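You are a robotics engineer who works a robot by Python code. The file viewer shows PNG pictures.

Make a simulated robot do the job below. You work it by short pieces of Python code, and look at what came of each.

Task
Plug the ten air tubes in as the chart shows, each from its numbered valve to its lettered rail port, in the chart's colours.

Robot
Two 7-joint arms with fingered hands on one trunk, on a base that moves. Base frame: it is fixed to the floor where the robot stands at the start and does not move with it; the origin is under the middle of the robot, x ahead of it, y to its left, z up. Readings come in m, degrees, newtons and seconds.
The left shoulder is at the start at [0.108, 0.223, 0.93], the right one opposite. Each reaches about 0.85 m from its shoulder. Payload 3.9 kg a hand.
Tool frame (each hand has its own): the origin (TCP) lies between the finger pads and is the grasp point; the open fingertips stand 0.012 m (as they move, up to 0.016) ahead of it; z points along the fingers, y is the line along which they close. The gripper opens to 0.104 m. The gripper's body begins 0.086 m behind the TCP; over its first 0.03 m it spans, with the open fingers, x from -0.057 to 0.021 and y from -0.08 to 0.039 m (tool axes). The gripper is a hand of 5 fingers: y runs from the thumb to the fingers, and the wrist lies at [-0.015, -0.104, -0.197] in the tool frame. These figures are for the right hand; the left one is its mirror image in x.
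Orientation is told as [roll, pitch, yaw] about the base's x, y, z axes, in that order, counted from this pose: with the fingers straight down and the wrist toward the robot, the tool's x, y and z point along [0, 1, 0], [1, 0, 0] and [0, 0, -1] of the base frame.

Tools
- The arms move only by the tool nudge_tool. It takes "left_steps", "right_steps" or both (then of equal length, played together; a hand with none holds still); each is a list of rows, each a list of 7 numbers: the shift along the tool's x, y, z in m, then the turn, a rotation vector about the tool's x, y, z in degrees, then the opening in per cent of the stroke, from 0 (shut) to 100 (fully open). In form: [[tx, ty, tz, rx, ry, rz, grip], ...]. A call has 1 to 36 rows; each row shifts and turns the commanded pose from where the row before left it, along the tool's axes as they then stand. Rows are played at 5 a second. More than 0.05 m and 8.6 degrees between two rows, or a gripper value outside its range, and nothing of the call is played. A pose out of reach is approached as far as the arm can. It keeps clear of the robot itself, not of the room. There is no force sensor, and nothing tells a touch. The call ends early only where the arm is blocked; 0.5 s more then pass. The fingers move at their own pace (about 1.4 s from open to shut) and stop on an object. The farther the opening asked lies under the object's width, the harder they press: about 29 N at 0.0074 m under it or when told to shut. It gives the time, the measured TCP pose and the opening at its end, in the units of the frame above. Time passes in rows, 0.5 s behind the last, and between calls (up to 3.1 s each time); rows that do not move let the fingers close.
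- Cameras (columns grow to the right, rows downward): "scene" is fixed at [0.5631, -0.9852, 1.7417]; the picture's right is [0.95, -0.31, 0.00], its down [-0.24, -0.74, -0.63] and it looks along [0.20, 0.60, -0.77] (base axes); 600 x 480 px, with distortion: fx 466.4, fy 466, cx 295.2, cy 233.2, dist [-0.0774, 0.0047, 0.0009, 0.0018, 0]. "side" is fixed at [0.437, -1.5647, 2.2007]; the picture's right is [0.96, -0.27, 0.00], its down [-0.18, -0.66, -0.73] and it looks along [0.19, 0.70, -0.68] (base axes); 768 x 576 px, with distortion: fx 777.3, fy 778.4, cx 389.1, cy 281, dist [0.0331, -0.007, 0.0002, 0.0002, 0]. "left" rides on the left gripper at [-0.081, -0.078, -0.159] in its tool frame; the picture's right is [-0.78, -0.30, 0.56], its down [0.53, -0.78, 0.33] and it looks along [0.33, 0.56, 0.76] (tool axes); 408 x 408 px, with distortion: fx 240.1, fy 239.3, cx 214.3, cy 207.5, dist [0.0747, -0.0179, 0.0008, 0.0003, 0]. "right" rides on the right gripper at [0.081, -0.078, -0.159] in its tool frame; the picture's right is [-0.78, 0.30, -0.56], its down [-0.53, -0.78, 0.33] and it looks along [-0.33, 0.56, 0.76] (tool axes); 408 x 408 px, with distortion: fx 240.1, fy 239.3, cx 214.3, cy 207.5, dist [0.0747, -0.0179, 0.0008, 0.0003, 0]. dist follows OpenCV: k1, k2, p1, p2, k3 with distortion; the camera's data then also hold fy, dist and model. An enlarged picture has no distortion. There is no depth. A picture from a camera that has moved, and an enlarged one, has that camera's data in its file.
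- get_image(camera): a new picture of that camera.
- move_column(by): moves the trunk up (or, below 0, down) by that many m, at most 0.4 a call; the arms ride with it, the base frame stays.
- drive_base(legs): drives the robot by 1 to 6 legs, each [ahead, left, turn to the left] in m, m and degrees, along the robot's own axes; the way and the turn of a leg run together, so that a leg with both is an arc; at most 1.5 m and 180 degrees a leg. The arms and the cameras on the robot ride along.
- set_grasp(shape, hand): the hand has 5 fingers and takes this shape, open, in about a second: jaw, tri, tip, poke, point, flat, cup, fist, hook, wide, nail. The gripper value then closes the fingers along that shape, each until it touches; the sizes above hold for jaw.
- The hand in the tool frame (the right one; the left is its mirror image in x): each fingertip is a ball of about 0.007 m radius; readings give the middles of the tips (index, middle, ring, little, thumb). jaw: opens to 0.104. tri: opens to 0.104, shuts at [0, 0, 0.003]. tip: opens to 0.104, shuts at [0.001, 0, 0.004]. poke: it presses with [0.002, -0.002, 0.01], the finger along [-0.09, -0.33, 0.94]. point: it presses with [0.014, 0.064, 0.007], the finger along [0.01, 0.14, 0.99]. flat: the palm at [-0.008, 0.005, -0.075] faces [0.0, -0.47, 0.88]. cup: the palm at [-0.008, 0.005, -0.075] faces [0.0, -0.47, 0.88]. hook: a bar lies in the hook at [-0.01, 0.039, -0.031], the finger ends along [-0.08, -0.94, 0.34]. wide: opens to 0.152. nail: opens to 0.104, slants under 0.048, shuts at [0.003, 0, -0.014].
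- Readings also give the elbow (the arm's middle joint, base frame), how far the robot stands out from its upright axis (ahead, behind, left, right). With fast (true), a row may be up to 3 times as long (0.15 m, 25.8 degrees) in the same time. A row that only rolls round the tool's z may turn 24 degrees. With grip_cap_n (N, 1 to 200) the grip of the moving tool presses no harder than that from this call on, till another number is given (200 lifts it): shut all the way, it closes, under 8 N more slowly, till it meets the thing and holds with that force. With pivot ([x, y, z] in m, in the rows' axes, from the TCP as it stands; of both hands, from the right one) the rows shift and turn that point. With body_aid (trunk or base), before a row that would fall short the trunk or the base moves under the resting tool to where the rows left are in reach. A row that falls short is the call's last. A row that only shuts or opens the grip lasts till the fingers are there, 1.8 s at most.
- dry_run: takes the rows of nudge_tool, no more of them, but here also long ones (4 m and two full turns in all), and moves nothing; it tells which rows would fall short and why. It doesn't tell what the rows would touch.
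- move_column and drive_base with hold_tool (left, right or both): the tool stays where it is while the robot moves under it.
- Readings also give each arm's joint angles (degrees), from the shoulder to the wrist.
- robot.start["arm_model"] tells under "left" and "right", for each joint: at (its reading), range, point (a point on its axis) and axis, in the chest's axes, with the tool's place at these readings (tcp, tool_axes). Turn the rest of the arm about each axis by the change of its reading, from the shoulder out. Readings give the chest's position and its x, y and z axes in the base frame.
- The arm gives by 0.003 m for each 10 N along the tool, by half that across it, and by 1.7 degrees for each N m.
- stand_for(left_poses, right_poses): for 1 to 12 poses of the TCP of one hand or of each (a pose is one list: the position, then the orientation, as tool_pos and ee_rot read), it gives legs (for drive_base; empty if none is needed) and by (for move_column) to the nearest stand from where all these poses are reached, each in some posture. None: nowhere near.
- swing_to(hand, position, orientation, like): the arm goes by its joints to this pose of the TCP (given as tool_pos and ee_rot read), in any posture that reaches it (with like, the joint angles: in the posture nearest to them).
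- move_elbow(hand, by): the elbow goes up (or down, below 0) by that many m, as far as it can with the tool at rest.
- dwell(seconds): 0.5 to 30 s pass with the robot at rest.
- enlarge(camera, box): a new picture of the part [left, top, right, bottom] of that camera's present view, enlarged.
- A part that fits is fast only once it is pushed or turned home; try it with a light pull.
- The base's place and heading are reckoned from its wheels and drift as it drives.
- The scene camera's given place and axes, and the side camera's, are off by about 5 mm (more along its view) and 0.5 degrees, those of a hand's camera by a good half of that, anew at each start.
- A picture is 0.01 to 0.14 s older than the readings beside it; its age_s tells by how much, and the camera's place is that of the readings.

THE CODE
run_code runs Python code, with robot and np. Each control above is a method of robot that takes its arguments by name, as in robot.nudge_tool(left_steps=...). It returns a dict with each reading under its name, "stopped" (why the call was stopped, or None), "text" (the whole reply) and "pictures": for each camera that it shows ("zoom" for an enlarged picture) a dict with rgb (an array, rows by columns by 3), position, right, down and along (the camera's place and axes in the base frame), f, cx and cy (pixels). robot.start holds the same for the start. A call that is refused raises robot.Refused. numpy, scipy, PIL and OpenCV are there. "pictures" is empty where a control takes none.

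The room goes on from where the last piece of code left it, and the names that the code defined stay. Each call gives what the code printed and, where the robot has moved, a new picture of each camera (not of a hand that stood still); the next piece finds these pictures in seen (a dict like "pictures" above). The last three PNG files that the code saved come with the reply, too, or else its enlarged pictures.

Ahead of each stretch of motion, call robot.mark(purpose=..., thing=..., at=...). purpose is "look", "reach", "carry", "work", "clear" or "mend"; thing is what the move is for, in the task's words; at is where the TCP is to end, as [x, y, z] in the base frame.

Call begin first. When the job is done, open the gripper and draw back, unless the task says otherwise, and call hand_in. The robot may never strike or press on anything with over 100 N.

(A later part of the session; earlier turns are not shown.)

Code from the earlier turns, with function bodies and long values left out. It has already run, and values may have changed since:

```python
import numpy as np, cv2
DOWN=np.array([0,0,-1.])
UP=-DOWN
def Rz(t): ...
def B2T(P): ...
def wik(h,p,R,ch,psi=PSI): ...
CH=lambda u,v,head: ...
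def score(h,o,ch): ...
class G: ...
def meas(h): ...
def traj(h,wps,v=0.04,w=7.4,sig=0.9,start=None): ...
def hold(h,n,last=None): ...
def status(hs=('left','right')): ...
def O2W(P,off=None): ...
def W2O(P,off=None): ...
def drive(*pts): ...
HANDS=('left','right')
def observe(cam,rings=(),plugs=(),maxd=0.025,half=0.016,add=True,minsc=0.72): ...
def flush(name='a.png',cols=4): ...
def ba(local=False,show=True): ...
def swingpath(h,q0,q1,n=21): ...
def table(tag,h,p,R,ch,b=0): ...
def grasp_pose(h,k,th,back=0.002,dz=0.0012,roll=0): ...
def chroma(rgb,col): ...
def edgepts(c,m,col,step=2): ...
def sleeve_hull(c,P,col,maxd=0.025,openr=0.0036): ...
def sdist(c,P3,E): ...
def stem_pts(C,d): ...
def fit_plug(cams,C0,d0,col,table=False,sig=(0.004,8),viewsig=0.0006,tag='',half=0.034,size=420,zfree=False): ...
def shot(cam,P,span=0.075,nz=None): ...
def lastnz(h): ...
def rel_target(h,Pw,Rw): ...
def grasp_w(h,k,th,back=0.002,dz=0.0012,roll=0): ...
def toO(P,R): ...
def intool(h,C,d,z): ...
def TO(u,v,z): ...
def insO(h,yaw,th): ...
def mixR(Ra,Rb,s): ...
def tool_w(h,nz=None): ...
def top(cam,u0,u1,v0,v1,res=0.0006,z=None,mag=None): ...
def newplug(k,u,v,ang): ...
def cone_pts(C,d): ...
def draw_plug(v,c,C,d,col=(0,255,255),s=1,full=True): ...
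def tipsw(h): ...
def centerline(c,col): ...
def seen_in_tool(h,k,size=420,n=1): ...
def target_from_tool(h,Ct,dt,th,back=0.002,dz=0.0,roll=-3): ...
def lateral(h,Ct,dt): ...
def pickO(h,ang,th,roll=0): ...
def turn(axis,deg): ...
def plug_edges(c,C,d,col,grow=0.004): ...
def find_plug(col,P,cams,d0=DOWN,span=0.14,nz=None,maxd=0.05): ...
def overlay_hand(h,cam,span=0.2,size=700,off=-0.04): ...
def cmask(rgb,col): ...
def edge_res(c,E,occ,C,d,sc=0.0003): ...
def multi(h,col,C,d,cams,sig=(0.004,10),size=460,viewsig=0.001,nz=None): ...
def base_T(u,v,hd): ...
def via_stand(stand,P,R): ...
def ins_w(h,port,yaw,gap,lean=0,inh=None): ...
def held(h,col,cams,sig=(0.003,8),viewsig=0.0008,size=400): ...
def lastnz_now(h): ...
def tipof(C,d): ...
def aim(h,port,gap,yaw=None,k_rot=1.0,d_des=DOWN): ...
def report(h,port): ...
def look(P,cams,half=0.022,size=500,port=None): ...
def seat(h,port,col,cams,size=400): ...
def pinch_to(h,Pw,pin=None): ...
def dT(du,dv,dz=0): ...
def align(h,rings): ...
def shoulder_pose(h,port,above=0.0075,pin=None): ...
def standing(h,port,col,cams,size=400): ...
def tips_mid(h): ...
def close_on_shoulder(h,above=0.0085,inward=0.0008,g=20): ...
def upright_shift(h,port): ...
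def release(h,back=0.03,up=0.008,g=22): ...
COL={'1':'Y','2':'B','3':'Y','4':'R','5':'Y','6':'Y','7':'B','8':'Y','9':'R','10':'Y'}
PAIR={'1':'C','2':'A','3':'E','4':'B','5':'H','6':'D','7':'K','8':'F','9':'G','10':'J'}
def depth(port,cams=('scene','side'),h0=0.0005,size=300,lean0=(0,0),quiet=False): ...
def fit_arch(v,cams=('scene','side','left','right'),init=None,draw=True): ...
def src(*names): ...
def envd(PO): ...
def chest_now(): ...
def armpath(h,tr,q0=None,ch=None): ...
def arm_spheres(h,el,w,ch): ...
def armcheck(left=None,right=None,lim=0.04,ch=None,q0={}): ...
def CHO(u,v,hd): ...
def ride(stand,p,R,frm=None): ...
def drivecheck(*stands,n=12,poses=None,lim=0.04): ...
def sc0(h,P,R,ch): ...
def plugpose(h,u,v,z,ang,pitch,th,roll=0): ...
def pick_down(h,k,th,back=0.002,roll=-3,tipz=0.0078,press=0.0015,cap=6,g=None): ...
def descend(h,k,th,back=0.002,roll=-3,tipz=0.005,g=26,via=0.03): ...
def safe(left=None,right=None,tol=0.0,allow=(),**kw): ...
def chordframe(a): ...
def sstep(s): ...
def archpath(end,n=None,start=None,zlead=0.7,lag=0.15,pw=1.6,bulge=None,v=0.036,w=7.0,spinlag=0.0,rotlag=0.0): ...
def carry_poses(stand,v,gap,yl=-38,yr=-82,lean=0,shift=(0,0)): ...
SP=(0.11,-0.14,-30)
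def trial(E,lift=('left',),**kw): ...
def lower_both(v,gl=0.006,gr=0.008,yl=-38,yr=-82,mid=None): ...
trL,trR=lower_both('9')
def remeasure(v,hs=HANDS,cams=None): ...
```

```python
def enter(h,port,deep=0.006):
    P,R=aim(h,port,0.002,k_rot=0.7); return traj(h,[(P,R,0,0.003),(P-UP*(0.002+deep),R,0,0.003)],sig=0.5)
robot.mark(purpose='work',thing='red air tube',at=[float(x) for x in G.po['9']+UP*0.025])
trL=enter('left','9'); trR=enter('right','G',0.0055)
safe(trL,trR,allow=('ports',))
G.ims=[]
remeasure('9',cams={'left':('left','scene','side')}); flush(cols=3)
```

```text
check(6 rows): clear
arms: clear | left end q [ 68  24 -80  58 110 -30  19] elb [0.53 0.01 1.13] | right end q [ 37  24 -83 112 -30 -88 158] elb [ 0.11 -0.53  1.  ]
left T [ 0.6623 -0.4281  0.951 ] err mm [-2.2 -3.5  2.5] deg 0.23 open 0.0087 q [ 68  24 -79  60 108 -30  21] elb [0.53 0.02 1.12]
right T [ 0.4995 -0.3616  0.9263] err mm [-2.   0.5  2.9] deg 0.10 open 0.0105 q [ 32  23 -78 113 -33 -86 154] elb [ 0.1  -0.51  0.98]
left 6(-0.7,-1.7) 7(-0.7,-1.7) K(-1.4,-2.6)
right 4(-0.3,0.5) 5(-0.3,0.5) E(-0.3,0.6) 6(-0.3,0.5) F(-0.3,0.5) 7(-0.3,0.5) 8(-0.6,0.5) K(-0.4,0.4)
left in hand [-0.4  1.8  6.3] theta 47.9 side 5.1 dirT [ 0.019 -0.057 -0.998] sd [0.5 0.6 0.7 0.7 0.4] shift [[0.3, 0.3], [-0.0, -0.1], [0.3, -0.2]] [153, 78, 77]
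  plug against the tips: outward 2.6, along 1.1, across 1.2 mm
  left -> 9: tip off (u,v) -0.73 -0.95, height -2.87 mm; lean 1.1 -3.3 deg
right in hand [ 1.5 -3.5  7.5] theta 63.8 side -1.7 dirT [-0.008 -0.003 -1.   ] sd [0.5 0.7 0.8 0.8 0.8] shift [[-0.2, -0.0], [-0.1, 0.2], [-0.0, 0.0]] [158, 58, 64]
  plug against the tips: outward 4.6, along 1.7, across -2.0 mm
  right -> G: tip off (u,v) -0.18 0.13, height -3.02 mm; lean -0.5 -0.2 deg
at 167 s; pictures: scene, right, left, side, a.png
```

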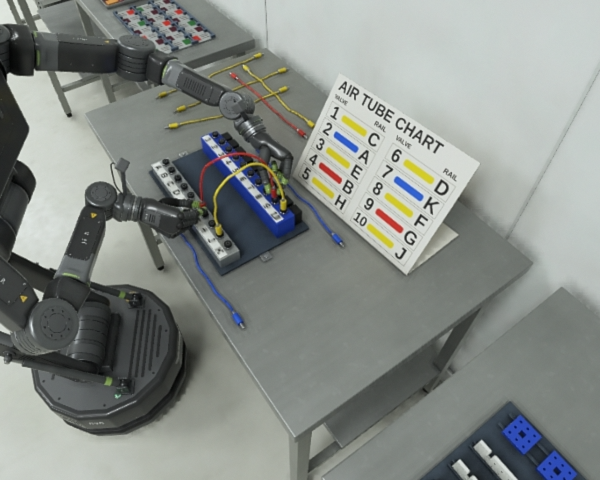

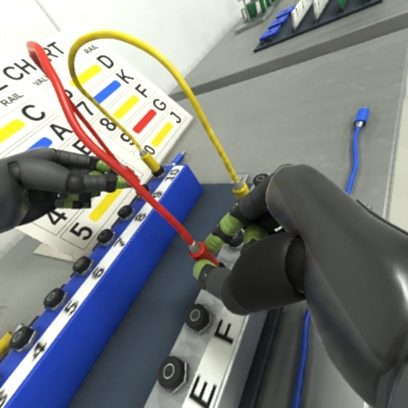

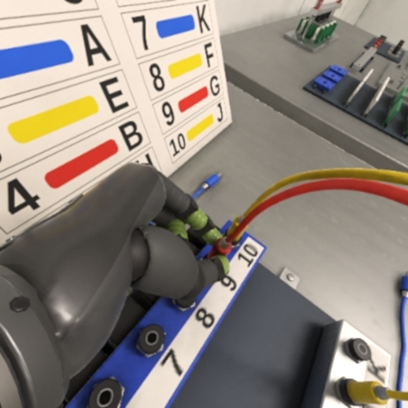

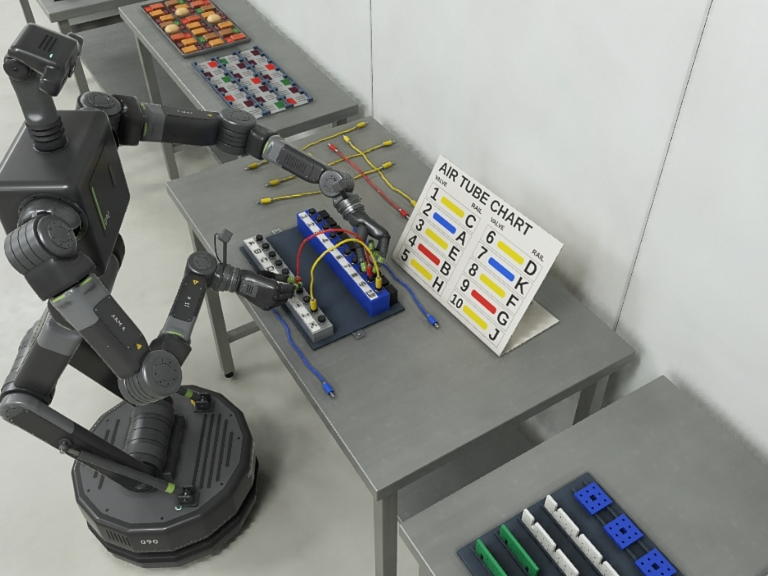

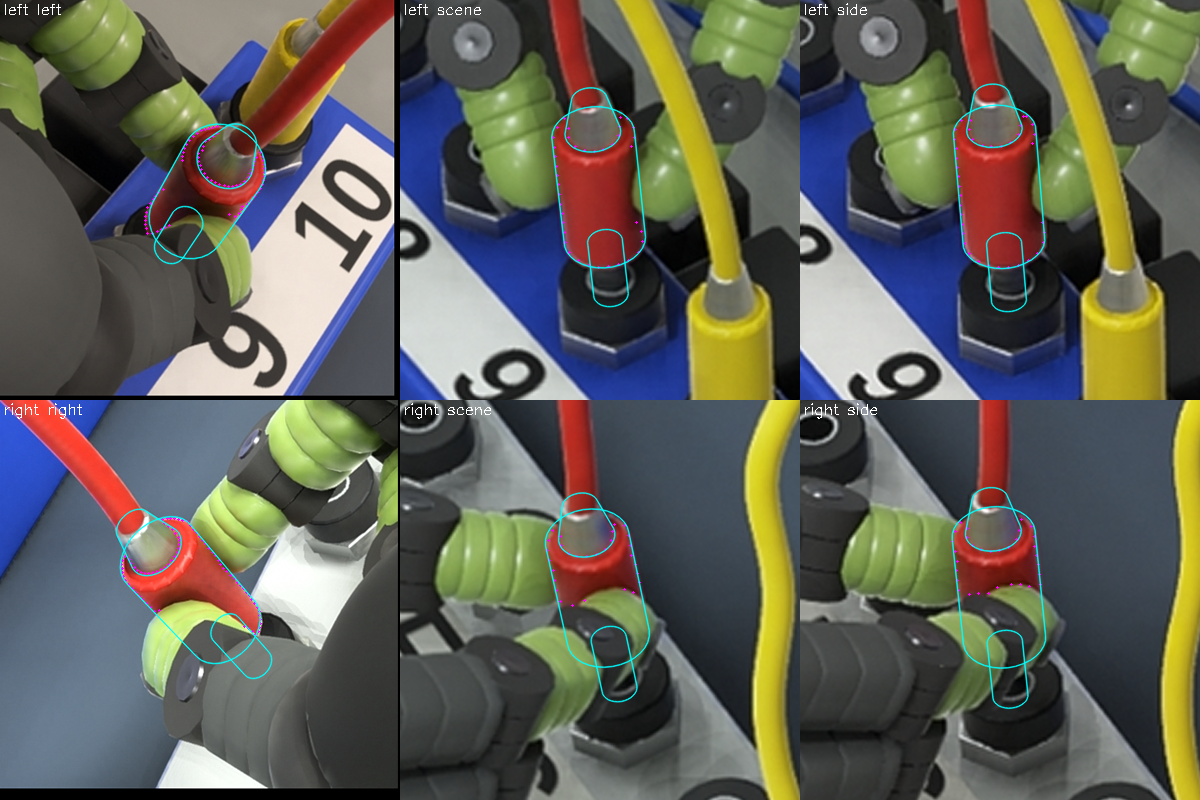

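```python
def to_shoulder(h,port,g=20):
    p,R=G.cmd[h]; pm,_=meas(h); 
    ps=shoulder_pose(h,port,pin=np.array([0,-0.001,0.0015]))
    ps=ps+UP*max(0,(pm-p)[2])*0.7      # the arm's give goes when it lets go
    p0=p+UP*0.002
    return [(p0,R,0),(p0,R,g)]+traj(h,[(ps,R,g,0.006)],sig=0.5,start=(p0,R,g))
trL=to_shoulder('left','9'); safe(trL,allow=('ports',))
G.ims=[]
align('left',['6','7','8','K','H'])
standing('left','9','R',('left','scene','side')); flush()
```

```text
check(7 rows): clear
arms: clear | left end q [ 69  24 -78  59 106 -32  23] elb [0.53 0.01 1.13]
left T [ 0.6625 -0.43    0.969 ] err mm [-2.  -1.6  1.3] deg 0.08 open 0.0198 q [ 70  25 -80  61 106 -30  25] elb [0.54 0.02 1.14]
left 7(0.1,-0.8) K(-0.7,-2.4)
  left -> 9: tip off (u,v) -0.70 -1.05, height -2.81 mm; lean -0.0 -5.5 deg
  plug against the tips: outward -2.5, along -0.1, across -0.7 mm
   [180, 93, 92] [[0.2, 0.2], [0.0, -0.1], [0.2, -0.1]]
at 169 s; pictures: scene, left, side, a.png
```

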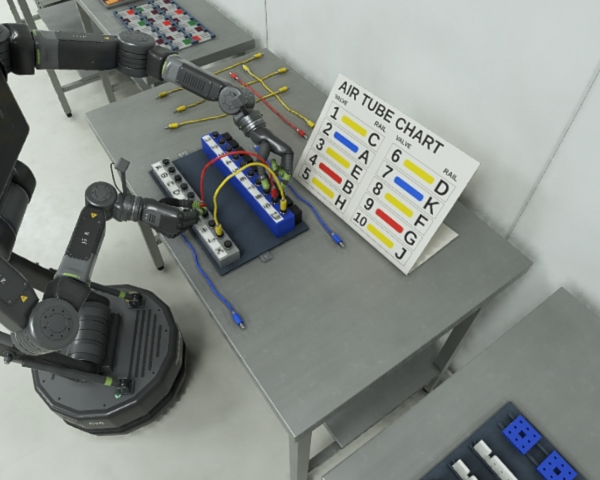

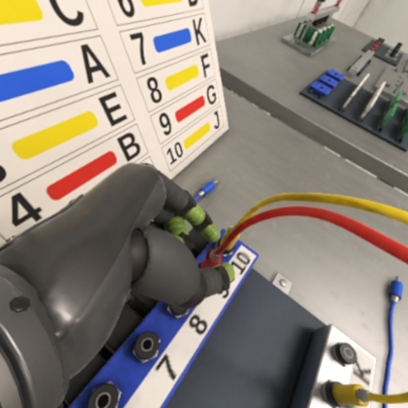

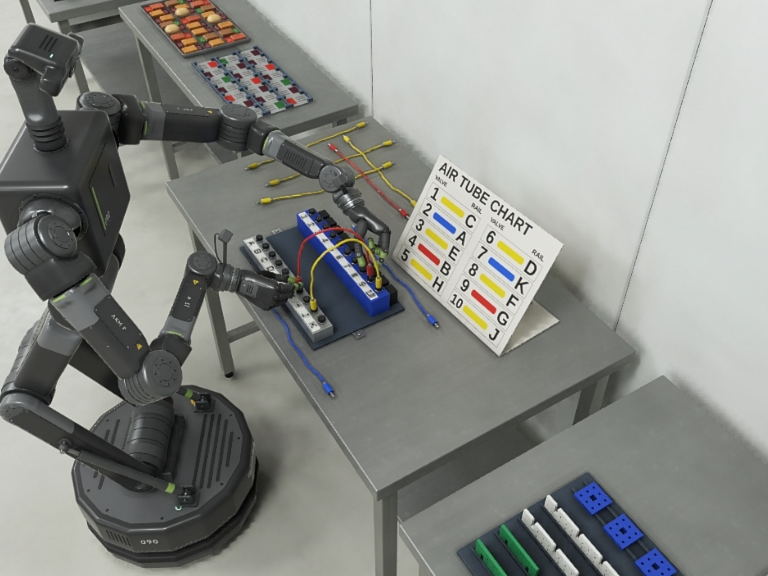

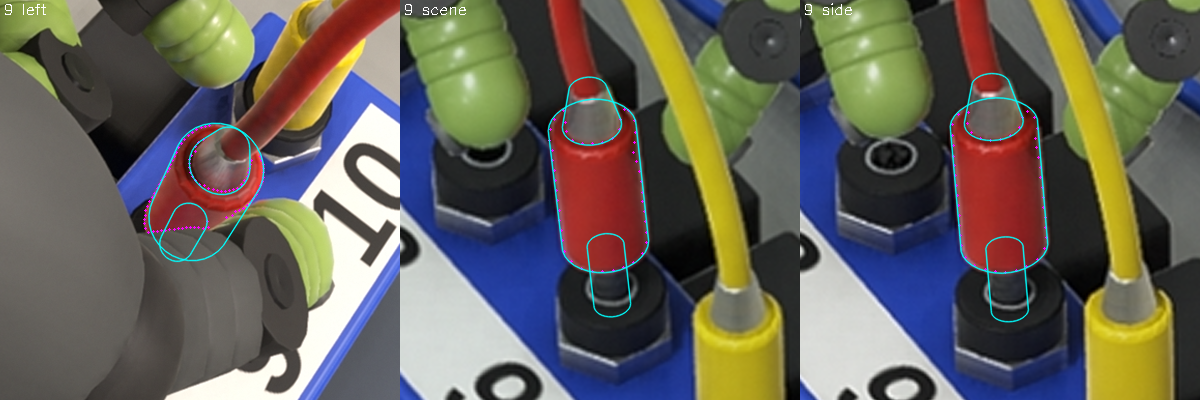

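```python
def press(h,port,extra=0.008,bias=(0,0),sp=0.004):
    ps,R=close_on_shoulder(h); C,d=G.plug[h]; rem=G.Lstem+(tipof(C,d)-G.po[port])[2]
    sh=upright_shift(h,port)+dT(*bias); g=G.grip[h]
    tr=[(ps,R,g*0.5),(ps,R,0),(ps,R,0)]+traj(h,[(ps+sh-UP*0.005,R,0,0.003),(ps+sh-UP*(rem+extra),R,0,sp)],sig=0.5,start=(ps,R,0))
    print('shift',(B2T(sh)*1000).round(1),'remaining %.1f'%(rem*1000)); return tr
trL=press('left','9',bias=(-0.0013,0.001)); safe(trL,allow=('ports',),grip_cap_n=12)
G.ims=[]
align('left',['6','7','8','K','H'])
G.plug['left']=(G.po['9']+UP*(G.Ls/2+0.002),DOWN)
seat('left','9','R',('left','scene','side')); depth('9'); flush(cols=5); print(G.r['left_fingertips'])
```

```text
shift [-0.6 -1.6  0. ] remaining 9.9
check(10 rows): clear
arms: clear | left end q [ 69  24 -80  57 111 -30  19] elb [0.53 0.01 1.13]
left T [ 0.6636 -0.4305  0.96  ] err mm [-1.6 -1.6  7.9] deg 0.47 open 0.0 q [ 68  24 -78  59 107 -30  22] elb [0.53 0.02 1.13]
left 7(-0.4,1.0) 8(-0.3,1.0) K(-0.5,0.6)
9 sleeve front 0.53 mm above the port; axis off [-0.7 -1. ] lean [-1.3 -2. ] [15, 70, 74]
9: sleeve -1.27 mm above the collar, lean -1.5 -2.7 [70, 74]
[[-0.0008, 0.0056, 0.0054], [0.0087, -0.0019, -0.0598], [0.025, -0.005, -0.0648], [0.0366, -0.006, -0.0713], [-0.001, -0.0094, 0.004]]
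at 172 s; pictures: scene, left, side, a.png
```

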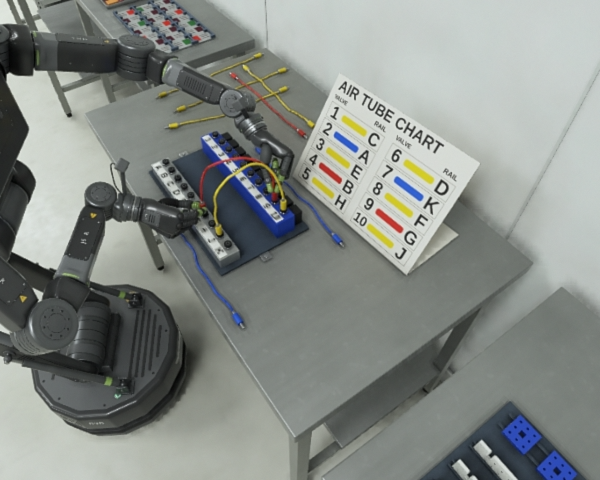

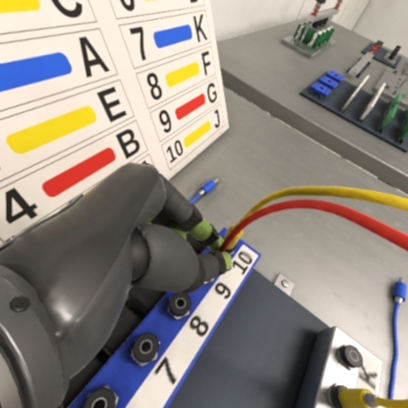

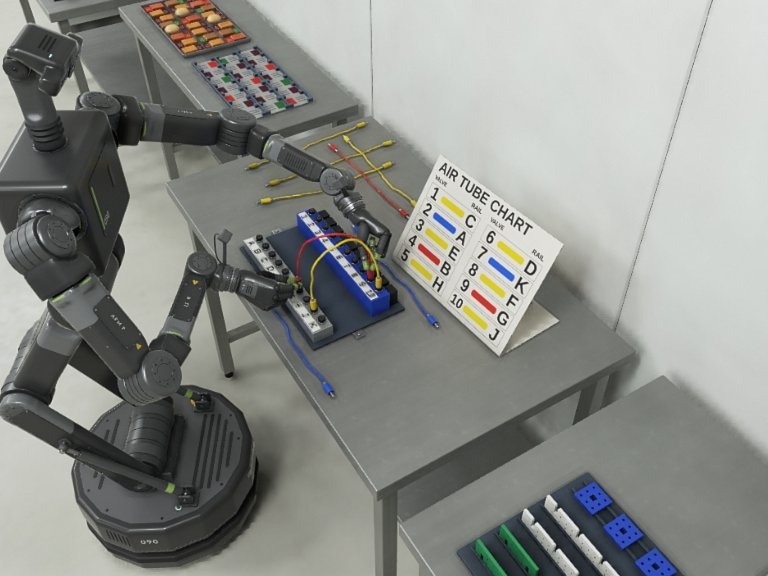

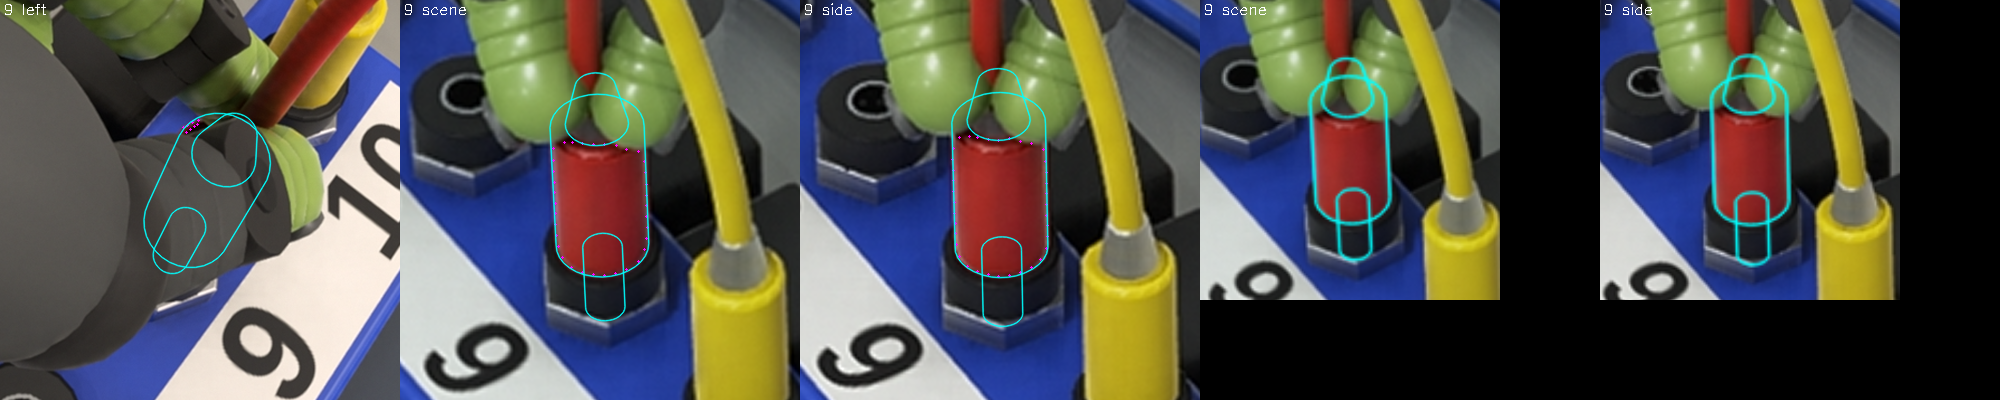

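```python
def leave_left(v):
    tr,st,pb=release('left',up=0.009); vp=B2T(G.po[PAIR[v]])[1]; vv=B2T(G.po[v])[1]
    return tr+traj('left',[(pb,st[1],22,0.02),(TO(0.68,max(vp+0.08,vv+0.11),1.01),insO('left',-68,52),26)],start=st)
trL=leave_left('9')
robot.mark(purpose='clear',thing='red air tube',at=[float(x) for x in O2W(trL[-1][0])])
safe(trL,allow=('ports',)); G.done.add('9')
robot.mark(purpose='work',thing='red air tube',at=[float(x) for x in G.po['G']+UP*0.035])
trR=to_shoulder('right','G'); safe(right=trR,allow=('ports',))
G.ims=[]
observe('left',rings=['5','6','7','8','E','F','H','K'],half=0.005); align('right',['5','6','7','8','E','F','H','K'])
standing('right','G','R',('right','left','scene','side')); depth('9'); depth('10'); flush()
```

```text
check(13 rows): clear
arms: clear | left end q [ 71  29 -65  38 128 -78 -23] elb [0.54 0.03 1.15]
left T [ 0.6829 -0.276   1.0122] err mm [-0.9 -0.1  2.2] deg 0.34 open 0.0271 q [ 69  30 -62  41 126 -78 -22] elb [0.54 0.05 1.15]
check(7 rows): clear
arms: clear | right end q [ 34  22 -77 114 -31 -87 151] elb [ 0.11 -0.51  0.99]
right T [ 0.5063 -0.3578  0.943 ] err mm [-1.2  1.2 -0.1] deg 0.37 open 0.0212 q [ 34  22 -76 114 -32 -88 151] elb [ 0.11 -0.51  0.98]
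left 6(-0.7,-1.2) 8(-0.5,-1.6) H(-1.7,-2.3) K(-1.7,-2.8)
right 5(-1.0,0.2) 6(-1.1,0.3) 7(-1.4,0.4) 8(-1.7,0.7) E(-0.3,0.5) F(-0.3,0.6)
  right -> G: tip off (u,v) 0.11 0.10, height -6.16 mm; lean -2.7 1.3 deg
  plug against the tips: outward -0.2, along 2.0, across 2.0 mm
   [186, 131, 26, 35] [[0.3, 0.1], [-0.1, -0.2], [-0.0, -0.2], [-0.1, -0.3]]
9: sleeve -1.21 mm above the collar, lean -2.1 -3.4 [92, 95]
10: sleeve -0.44 mm above the collar, lean -2.2 -4.4 [94, 98]
at 178 s; pictures: scene, right, left, side, a.png
```

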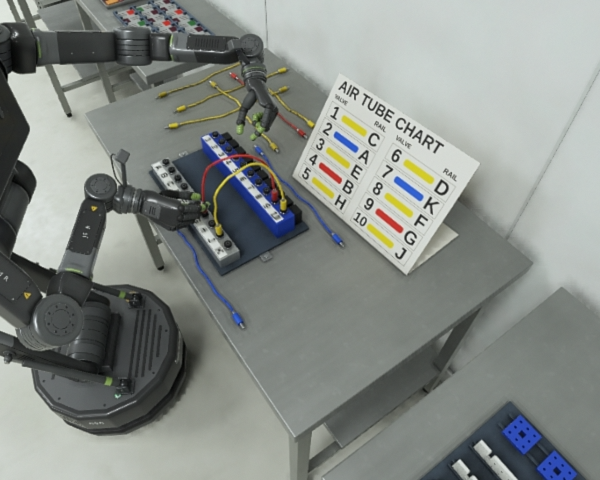

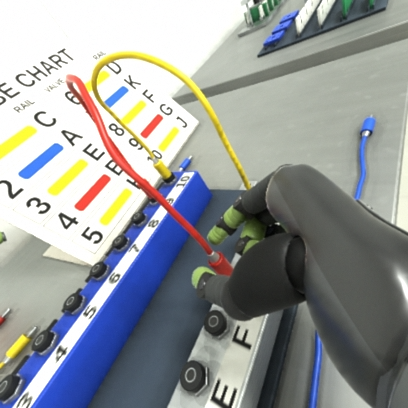

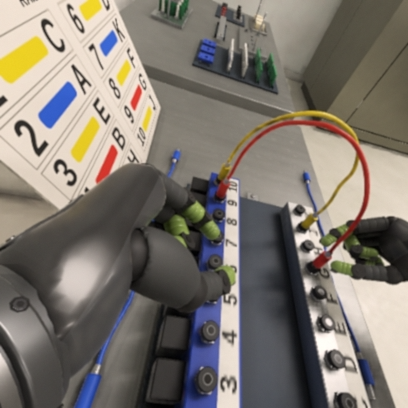

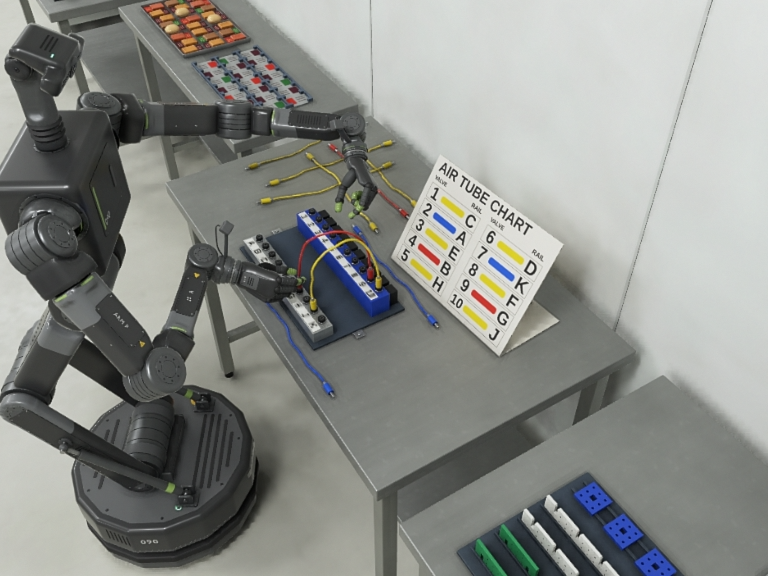

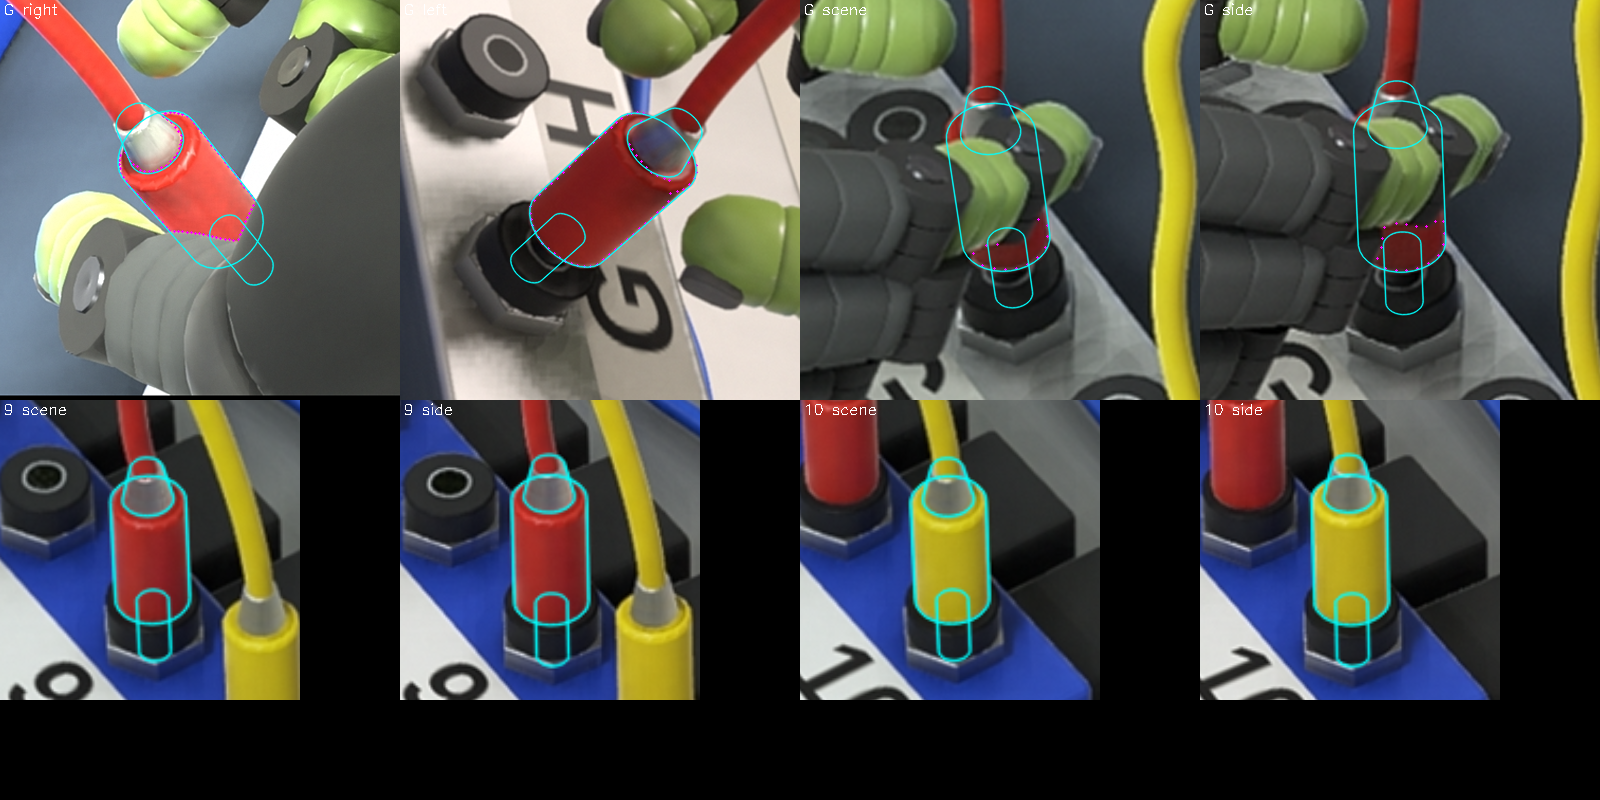

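```python
trR=press('right','G'); safe(right=trR,allow=('ports',),grip_cap_n=12)
G.ims=[]
observe('left',rings=['5','6','7','8','E','F','H','K'],half=0.005); align('right',['5','6','7','8','E','F','H','K'])
G.plug['right']=(G.po['G']+UP*(G.Ls/2+0.001),DOWN)
seat('right','G','R',('left','scene','side')); depth('G',('left','scene','side'));flush('a.png',cols=3); print(G.r['right_fingertips'])
for k in ('9','10','J'): depth(k,('left','right','scene','side'))
flush('b.png')
```

```text
shift [-1.9  0.7  0. ] remaining 6.5
check(9 rows): clear
arms: clear | right end q [ 33  22 -77 112 -32 -86 153] elb [ 0.1  -0.51  0.98]
right T [ 0.5042 -0.3586  0.936 ] err mm [-2.2  1.   7.1] deg 0.69 open 0.0 q [ 32  22 -77 113 -34 -86 152] elb [ 0.1  -0.51  0.98]
left 6(-0.7,-1.3) 8(-0.6,-1.7) F(-2.1,-1.9) H(-1.9,-2.4) K(-1.8,-2.9)
right 5(-0.7,1.9) 6(-0.4,1.7) 7(-0.4,1.6) 8(-0.2,1.3) E(-1.3,1.4) F(-1.2,1.2)
G sleeve front -0.58 mm above the port; axis off [0.1 0.8] lean [ 0.1 -2. ] [113, 45, 49]
G: sleeve -0.33 mm above the collar, lean -0.2 -2.5 [113, 45, 47]
[[0.001, 0.0042, 0.0032], [-0.0091, -0.002, -0.0591], [-0.025, -0.0046, -0.0643], [-0.0371, -0.007, -0.07], [0.0006, -0.0109, 0.0031]]
9: sleeve -0.42 mm above the collar, lean -0.8 -0.9 [150, 148, 92, 96]
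10: sleeve 0.29 mm above the collar, lean -0.7 -2.1 [142, 146, 94, 97]
J: sleeve -0.57 mm above the collar, lean 0.9 -2.0 [127, 96, 96, 95]
at 181 s; pictures: scene, right, side, a.png, b.png
```

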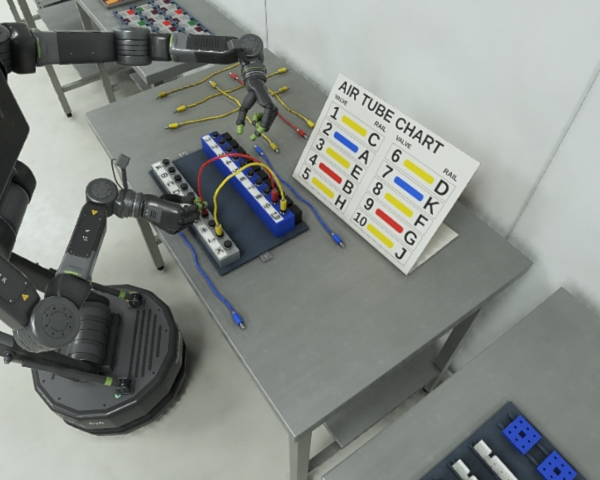

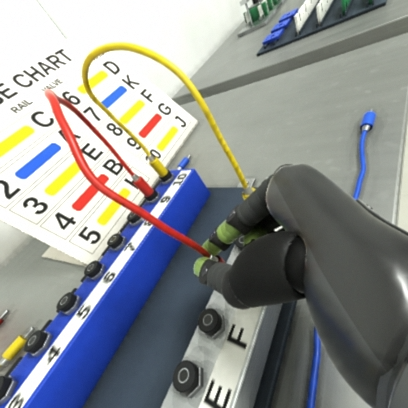

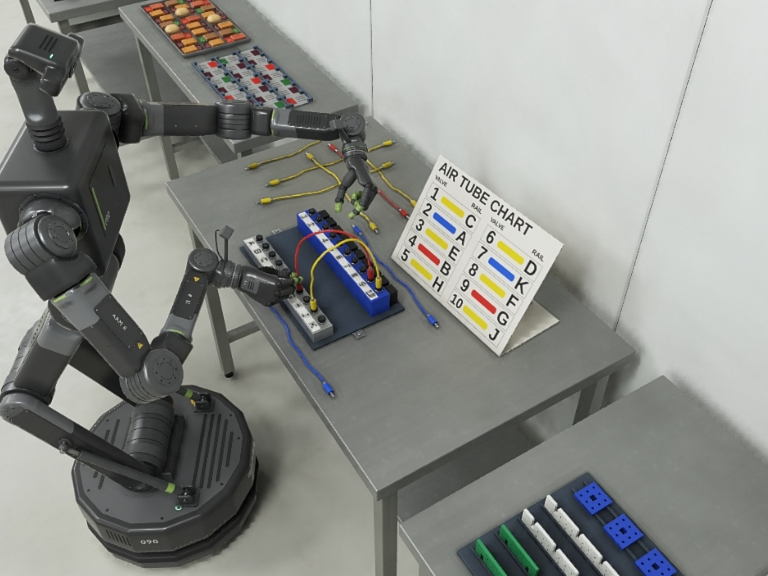

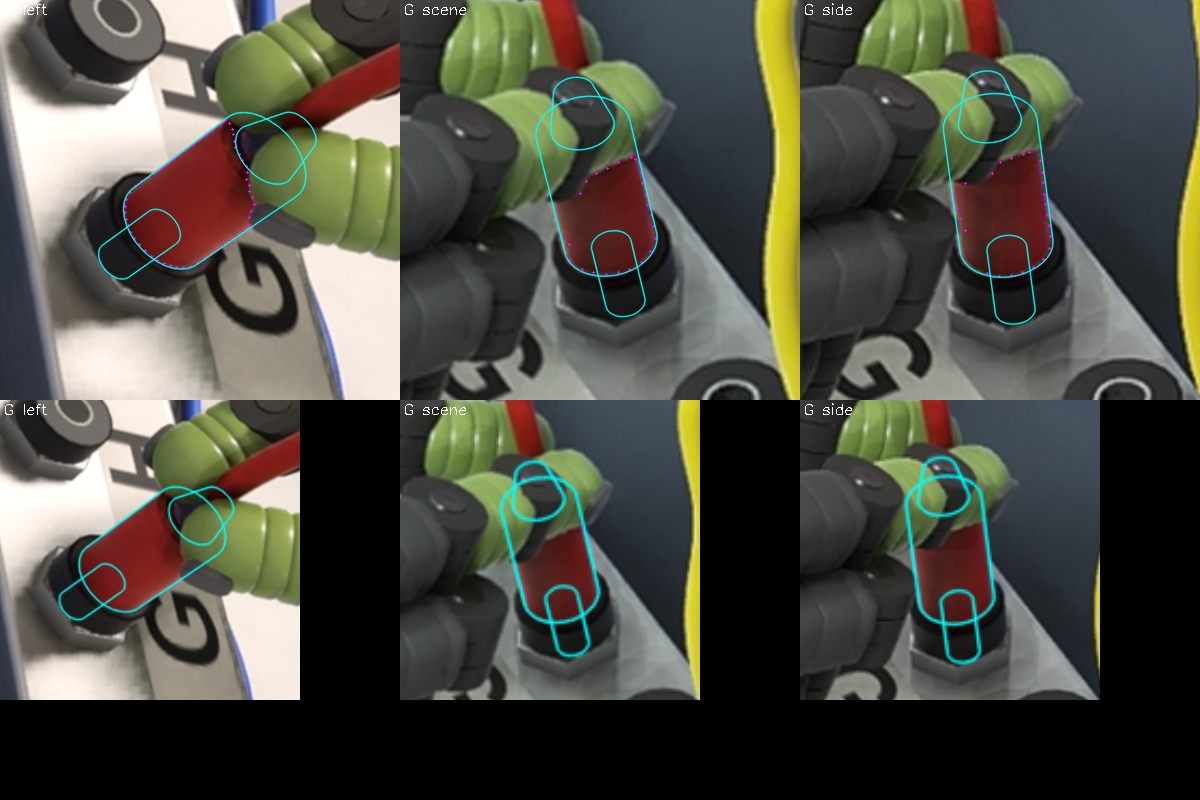

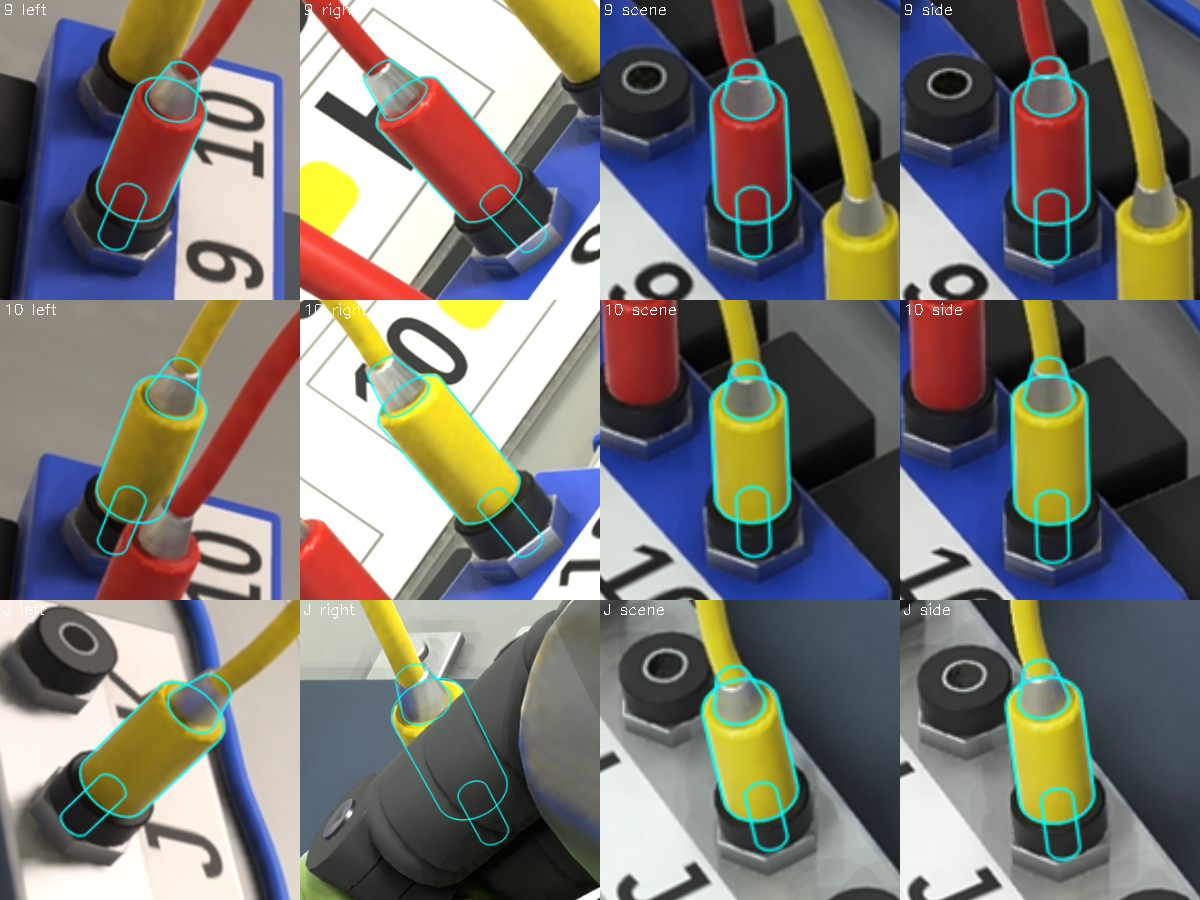

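```python
G.ims=[]
for k in ('9','10'): look(G.po[k]+UP*0.003,('right','left','side'),half=0.016,size=400)
flush(cols=3)
```

```text
at 181 s; pictures: a.png
```

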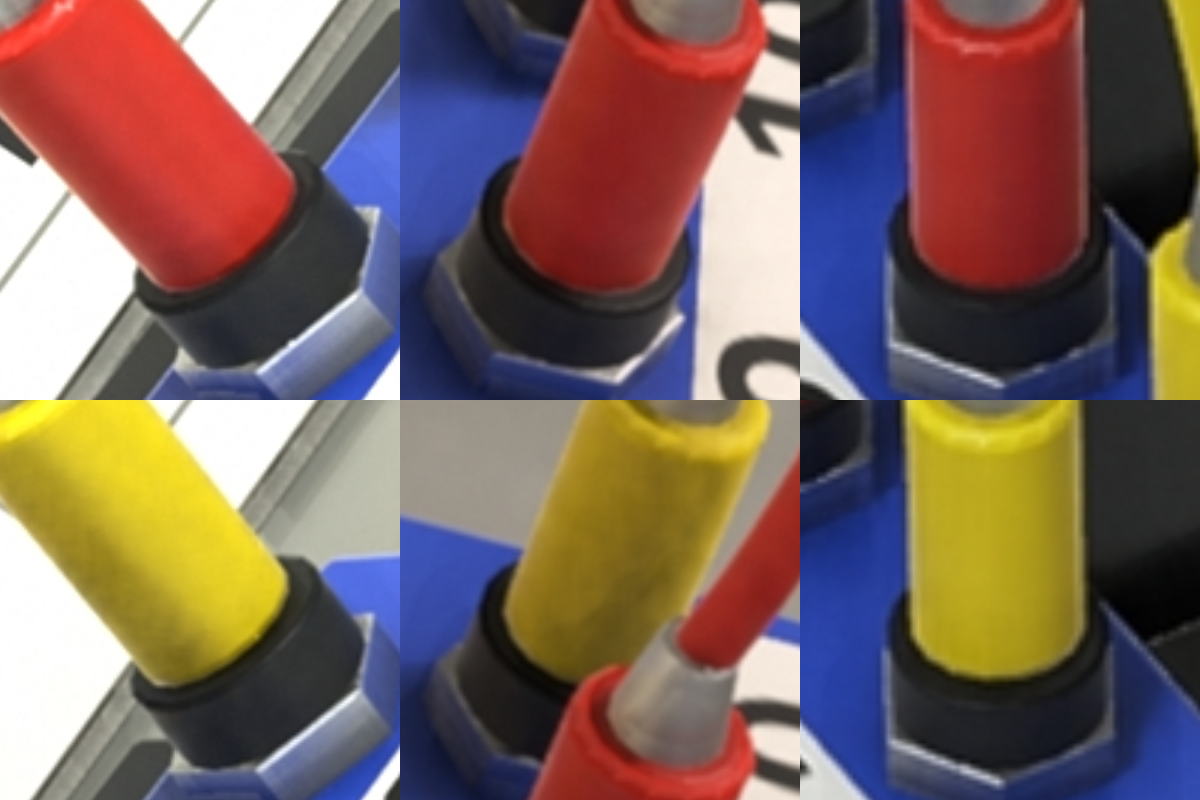

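```python
G.ims=[]; fit_arch('9',cams=('scene','side','left')); 
G.ims.append(top('side',0.55,1.1,-0.33,0.3,res=0.001)); flush(cols=2)
def psirange(h,P,R,ch):
    o=wik(h,P,R,ch)
    if o is None: return -9,None
    s=score(h,o,ch)[:72].copy(); chO=(W2O(ch[0]),Rz(-G.off[2])@ch[1])
    for i in np.where(s>0)[0]:
        A,r=arm_spheres(h,W2O(o[1][i]),W2O(o[2]),chO); e=envd(A); s[i]=min(s[i],(min((e[k]-r).min() for k in e))/0.03)
    ok=o[3][:72][s>0.3]; return s.max(),(int(ok.min()),int(ok.max())) if len(ok) else None
Pr,Rr=grasp_w('right','Y4r',62,roll=-3); Pl,Rl=grasp_w('left','Y4l',52,roll=-3)
for st in [(0.2,0.0,-10),(0.22,0.0,-20),(0.24,0.05,-25),(0.2,0.08,-15),(0.2,0.0,0),(0.17,0.05,0),(0.24,0.1,-20),(0.24,-0.05,-20)]:
    print(st,psirange('right',Pr,Rr,CH(*st)),psirange('left',Pl,Rl,CH(*st)))
```

```text
arch 9 top [ 0.583 -0.396  1.071] len 0.345
(0.2, 0.0, -10) (np.float64(1.9889890192841195), (-10, 135)) (np.float64(2.2325932072071737), (-20, 135))
(0.22, 0.0, -20) (np.float64(1.3279103484065122), (10, 135)) (np.float64(1.8771325720272245), (20, 130))
(0.24, 0.05, -25) (np.float64(1.5038769665940246), (5, 135)) (np.float64(1.5235632908318602), (25, 130))
(0.2, 0.08, -15) (np.float64(1.9889890192841106), (-14, 135)) (np.float64(2.03401377038895), (-20, 135))
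(0.2, 0.0, 0) (np.float64(1.9889890192841113), (-20, 135)) (np.float64(2.430354622787396), (-14, 135))
(0.17, 0.05, 0) (np.float64(1.9889890192841122), (-25, 135)) (np.float64(1.6787553256941692), (-5, 135))
(0.24, 0.1, -20) (np.float64(1.9889890192841098), (-10, 135)) (np.float64(1.592096553678573), (-5, 135))
(0.24, -0.05, -20) (np.float64(1.0906756906242416), (14, 135)) (np.float64(1.8924441456001053), (25, 130))
at 181 s; pictures: a.png
```

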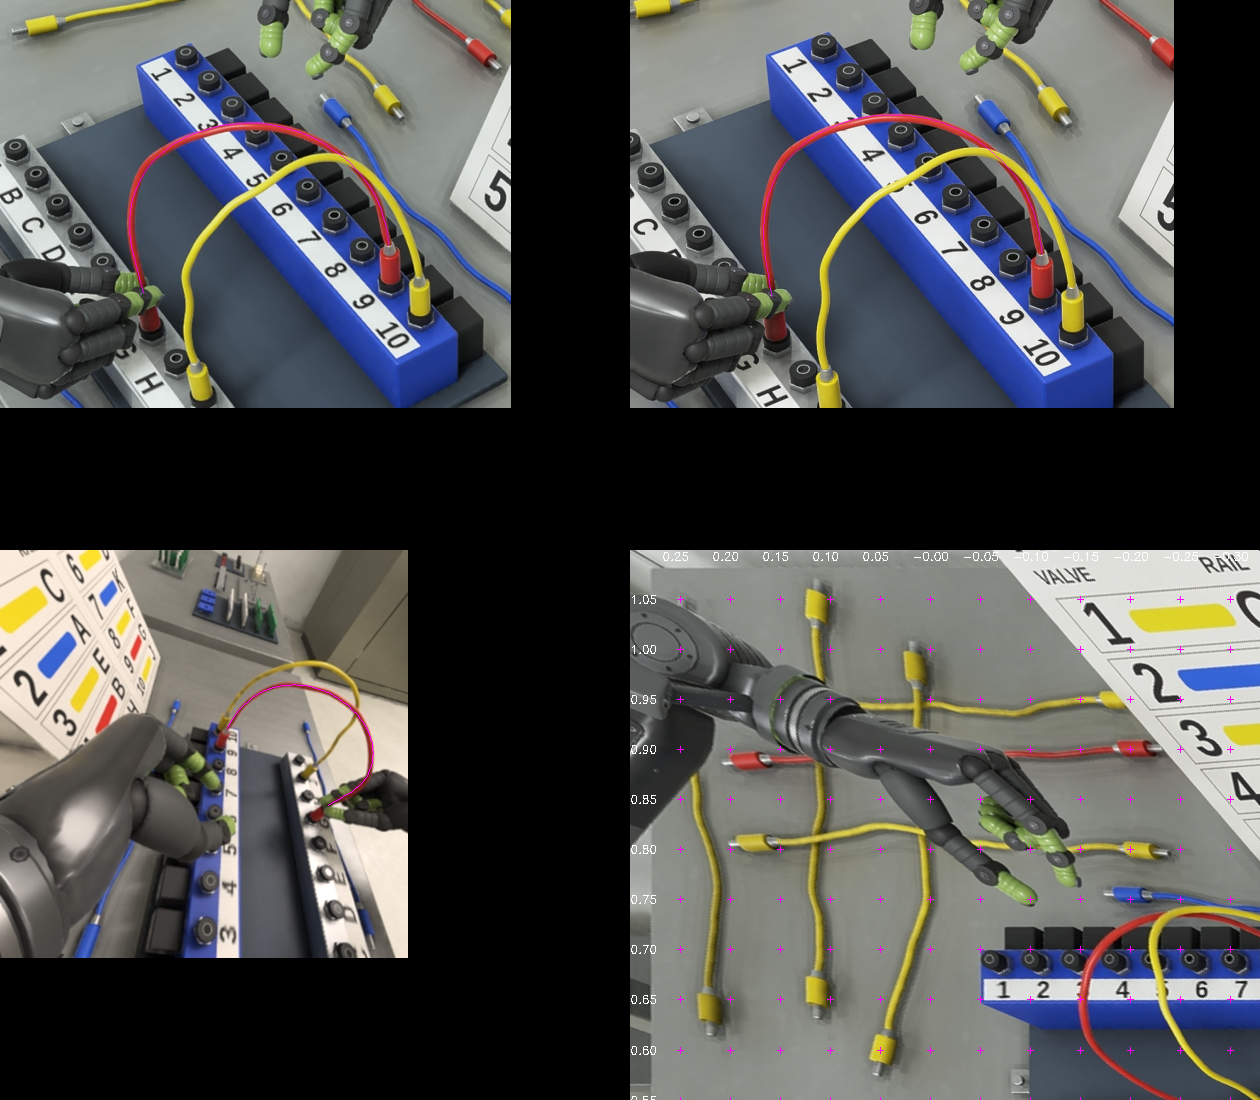

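```python
S2=(0.2,0.03,-10)
def leave_right(wps,push=0.0):
    p,R=G.cmd['right']; pre=[]
    if push: pre=[(p-UP*push,R,0)]*2
    tr,st,pb=release('right',up=0.009,back=0.035,g=20)
    return pre+tr+traj('right',[(pb,st[1],20,0.02)]+wps,start=st)
_,rr=via_stand(S2,Pr,Rr); _,rl=via_stand(S2,Pl,Rl)
trR=leave_right([(TO(0.45,-0.31,1.0),mixR(G.cmd['right'][1],rr,0.3),24)],push=0.0012)
trL=hold('left',4)+traj('left',[(TO(0.72,-0.2,1.0),mixR(G.cmd['left'][1],rl,0.55),26)])
G.done.add('G')
robot.mark(purpose='clear',thing='red air tube',at=[float(x) for x in O2W(trR[-1][0])])
safe(trL,trR,allow=('ports','arches'))
G.ims=[]
for k in ('G','9','J','10'): depth(k)
flush(); drivecheck(S2)
```

```text
check(15 rows): right ports ttip -4.8mm@0; right ports idip 7.5mm@0; right arches ttip -0.3mm@3; right arches idip 11.1mm@0
arms: right joint margin 6@13 | left end q [ 79  48 -78  85  71 -66  28] elb [0.54 0.14 1.2 ] | right end q [  32   10  -68  128  -25 -109  103] elb [ 0.14 -0.46  0.97]
left T [ 0.7223 -0.1908  0.9994] err mm [-0.5 -0.3 -0.6] deg 0.23 open 0.0272 q [ 86  49 -88  87  74 -62  31] elb [0.54 0.15 1.22]
right T [ 0.4534 -0.3019  1.0009] err mm [-0.9  1.   0.9] deg 0.27 open 0.0256 q [  43   14  -78  129  -16 -114  116] elb [ 0.18 -0.49  1.01]
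G: sleeve -0.81 mm above the collar, lean -0.3 -4.5 [90, 93]
9: sleeve -1.22 mm above the collar, lean -2.1 -3.4 [90, 95]
J: sleeve -1.16 mm above the collar, lean 0.4 -3.6 [95, 95]
10: sleeve -0.44 mm above the collar, lean -2.1 -4.4 [94, 97]
drive: clear
at 185 s; pictures: scene, right, left, side, a.png
```

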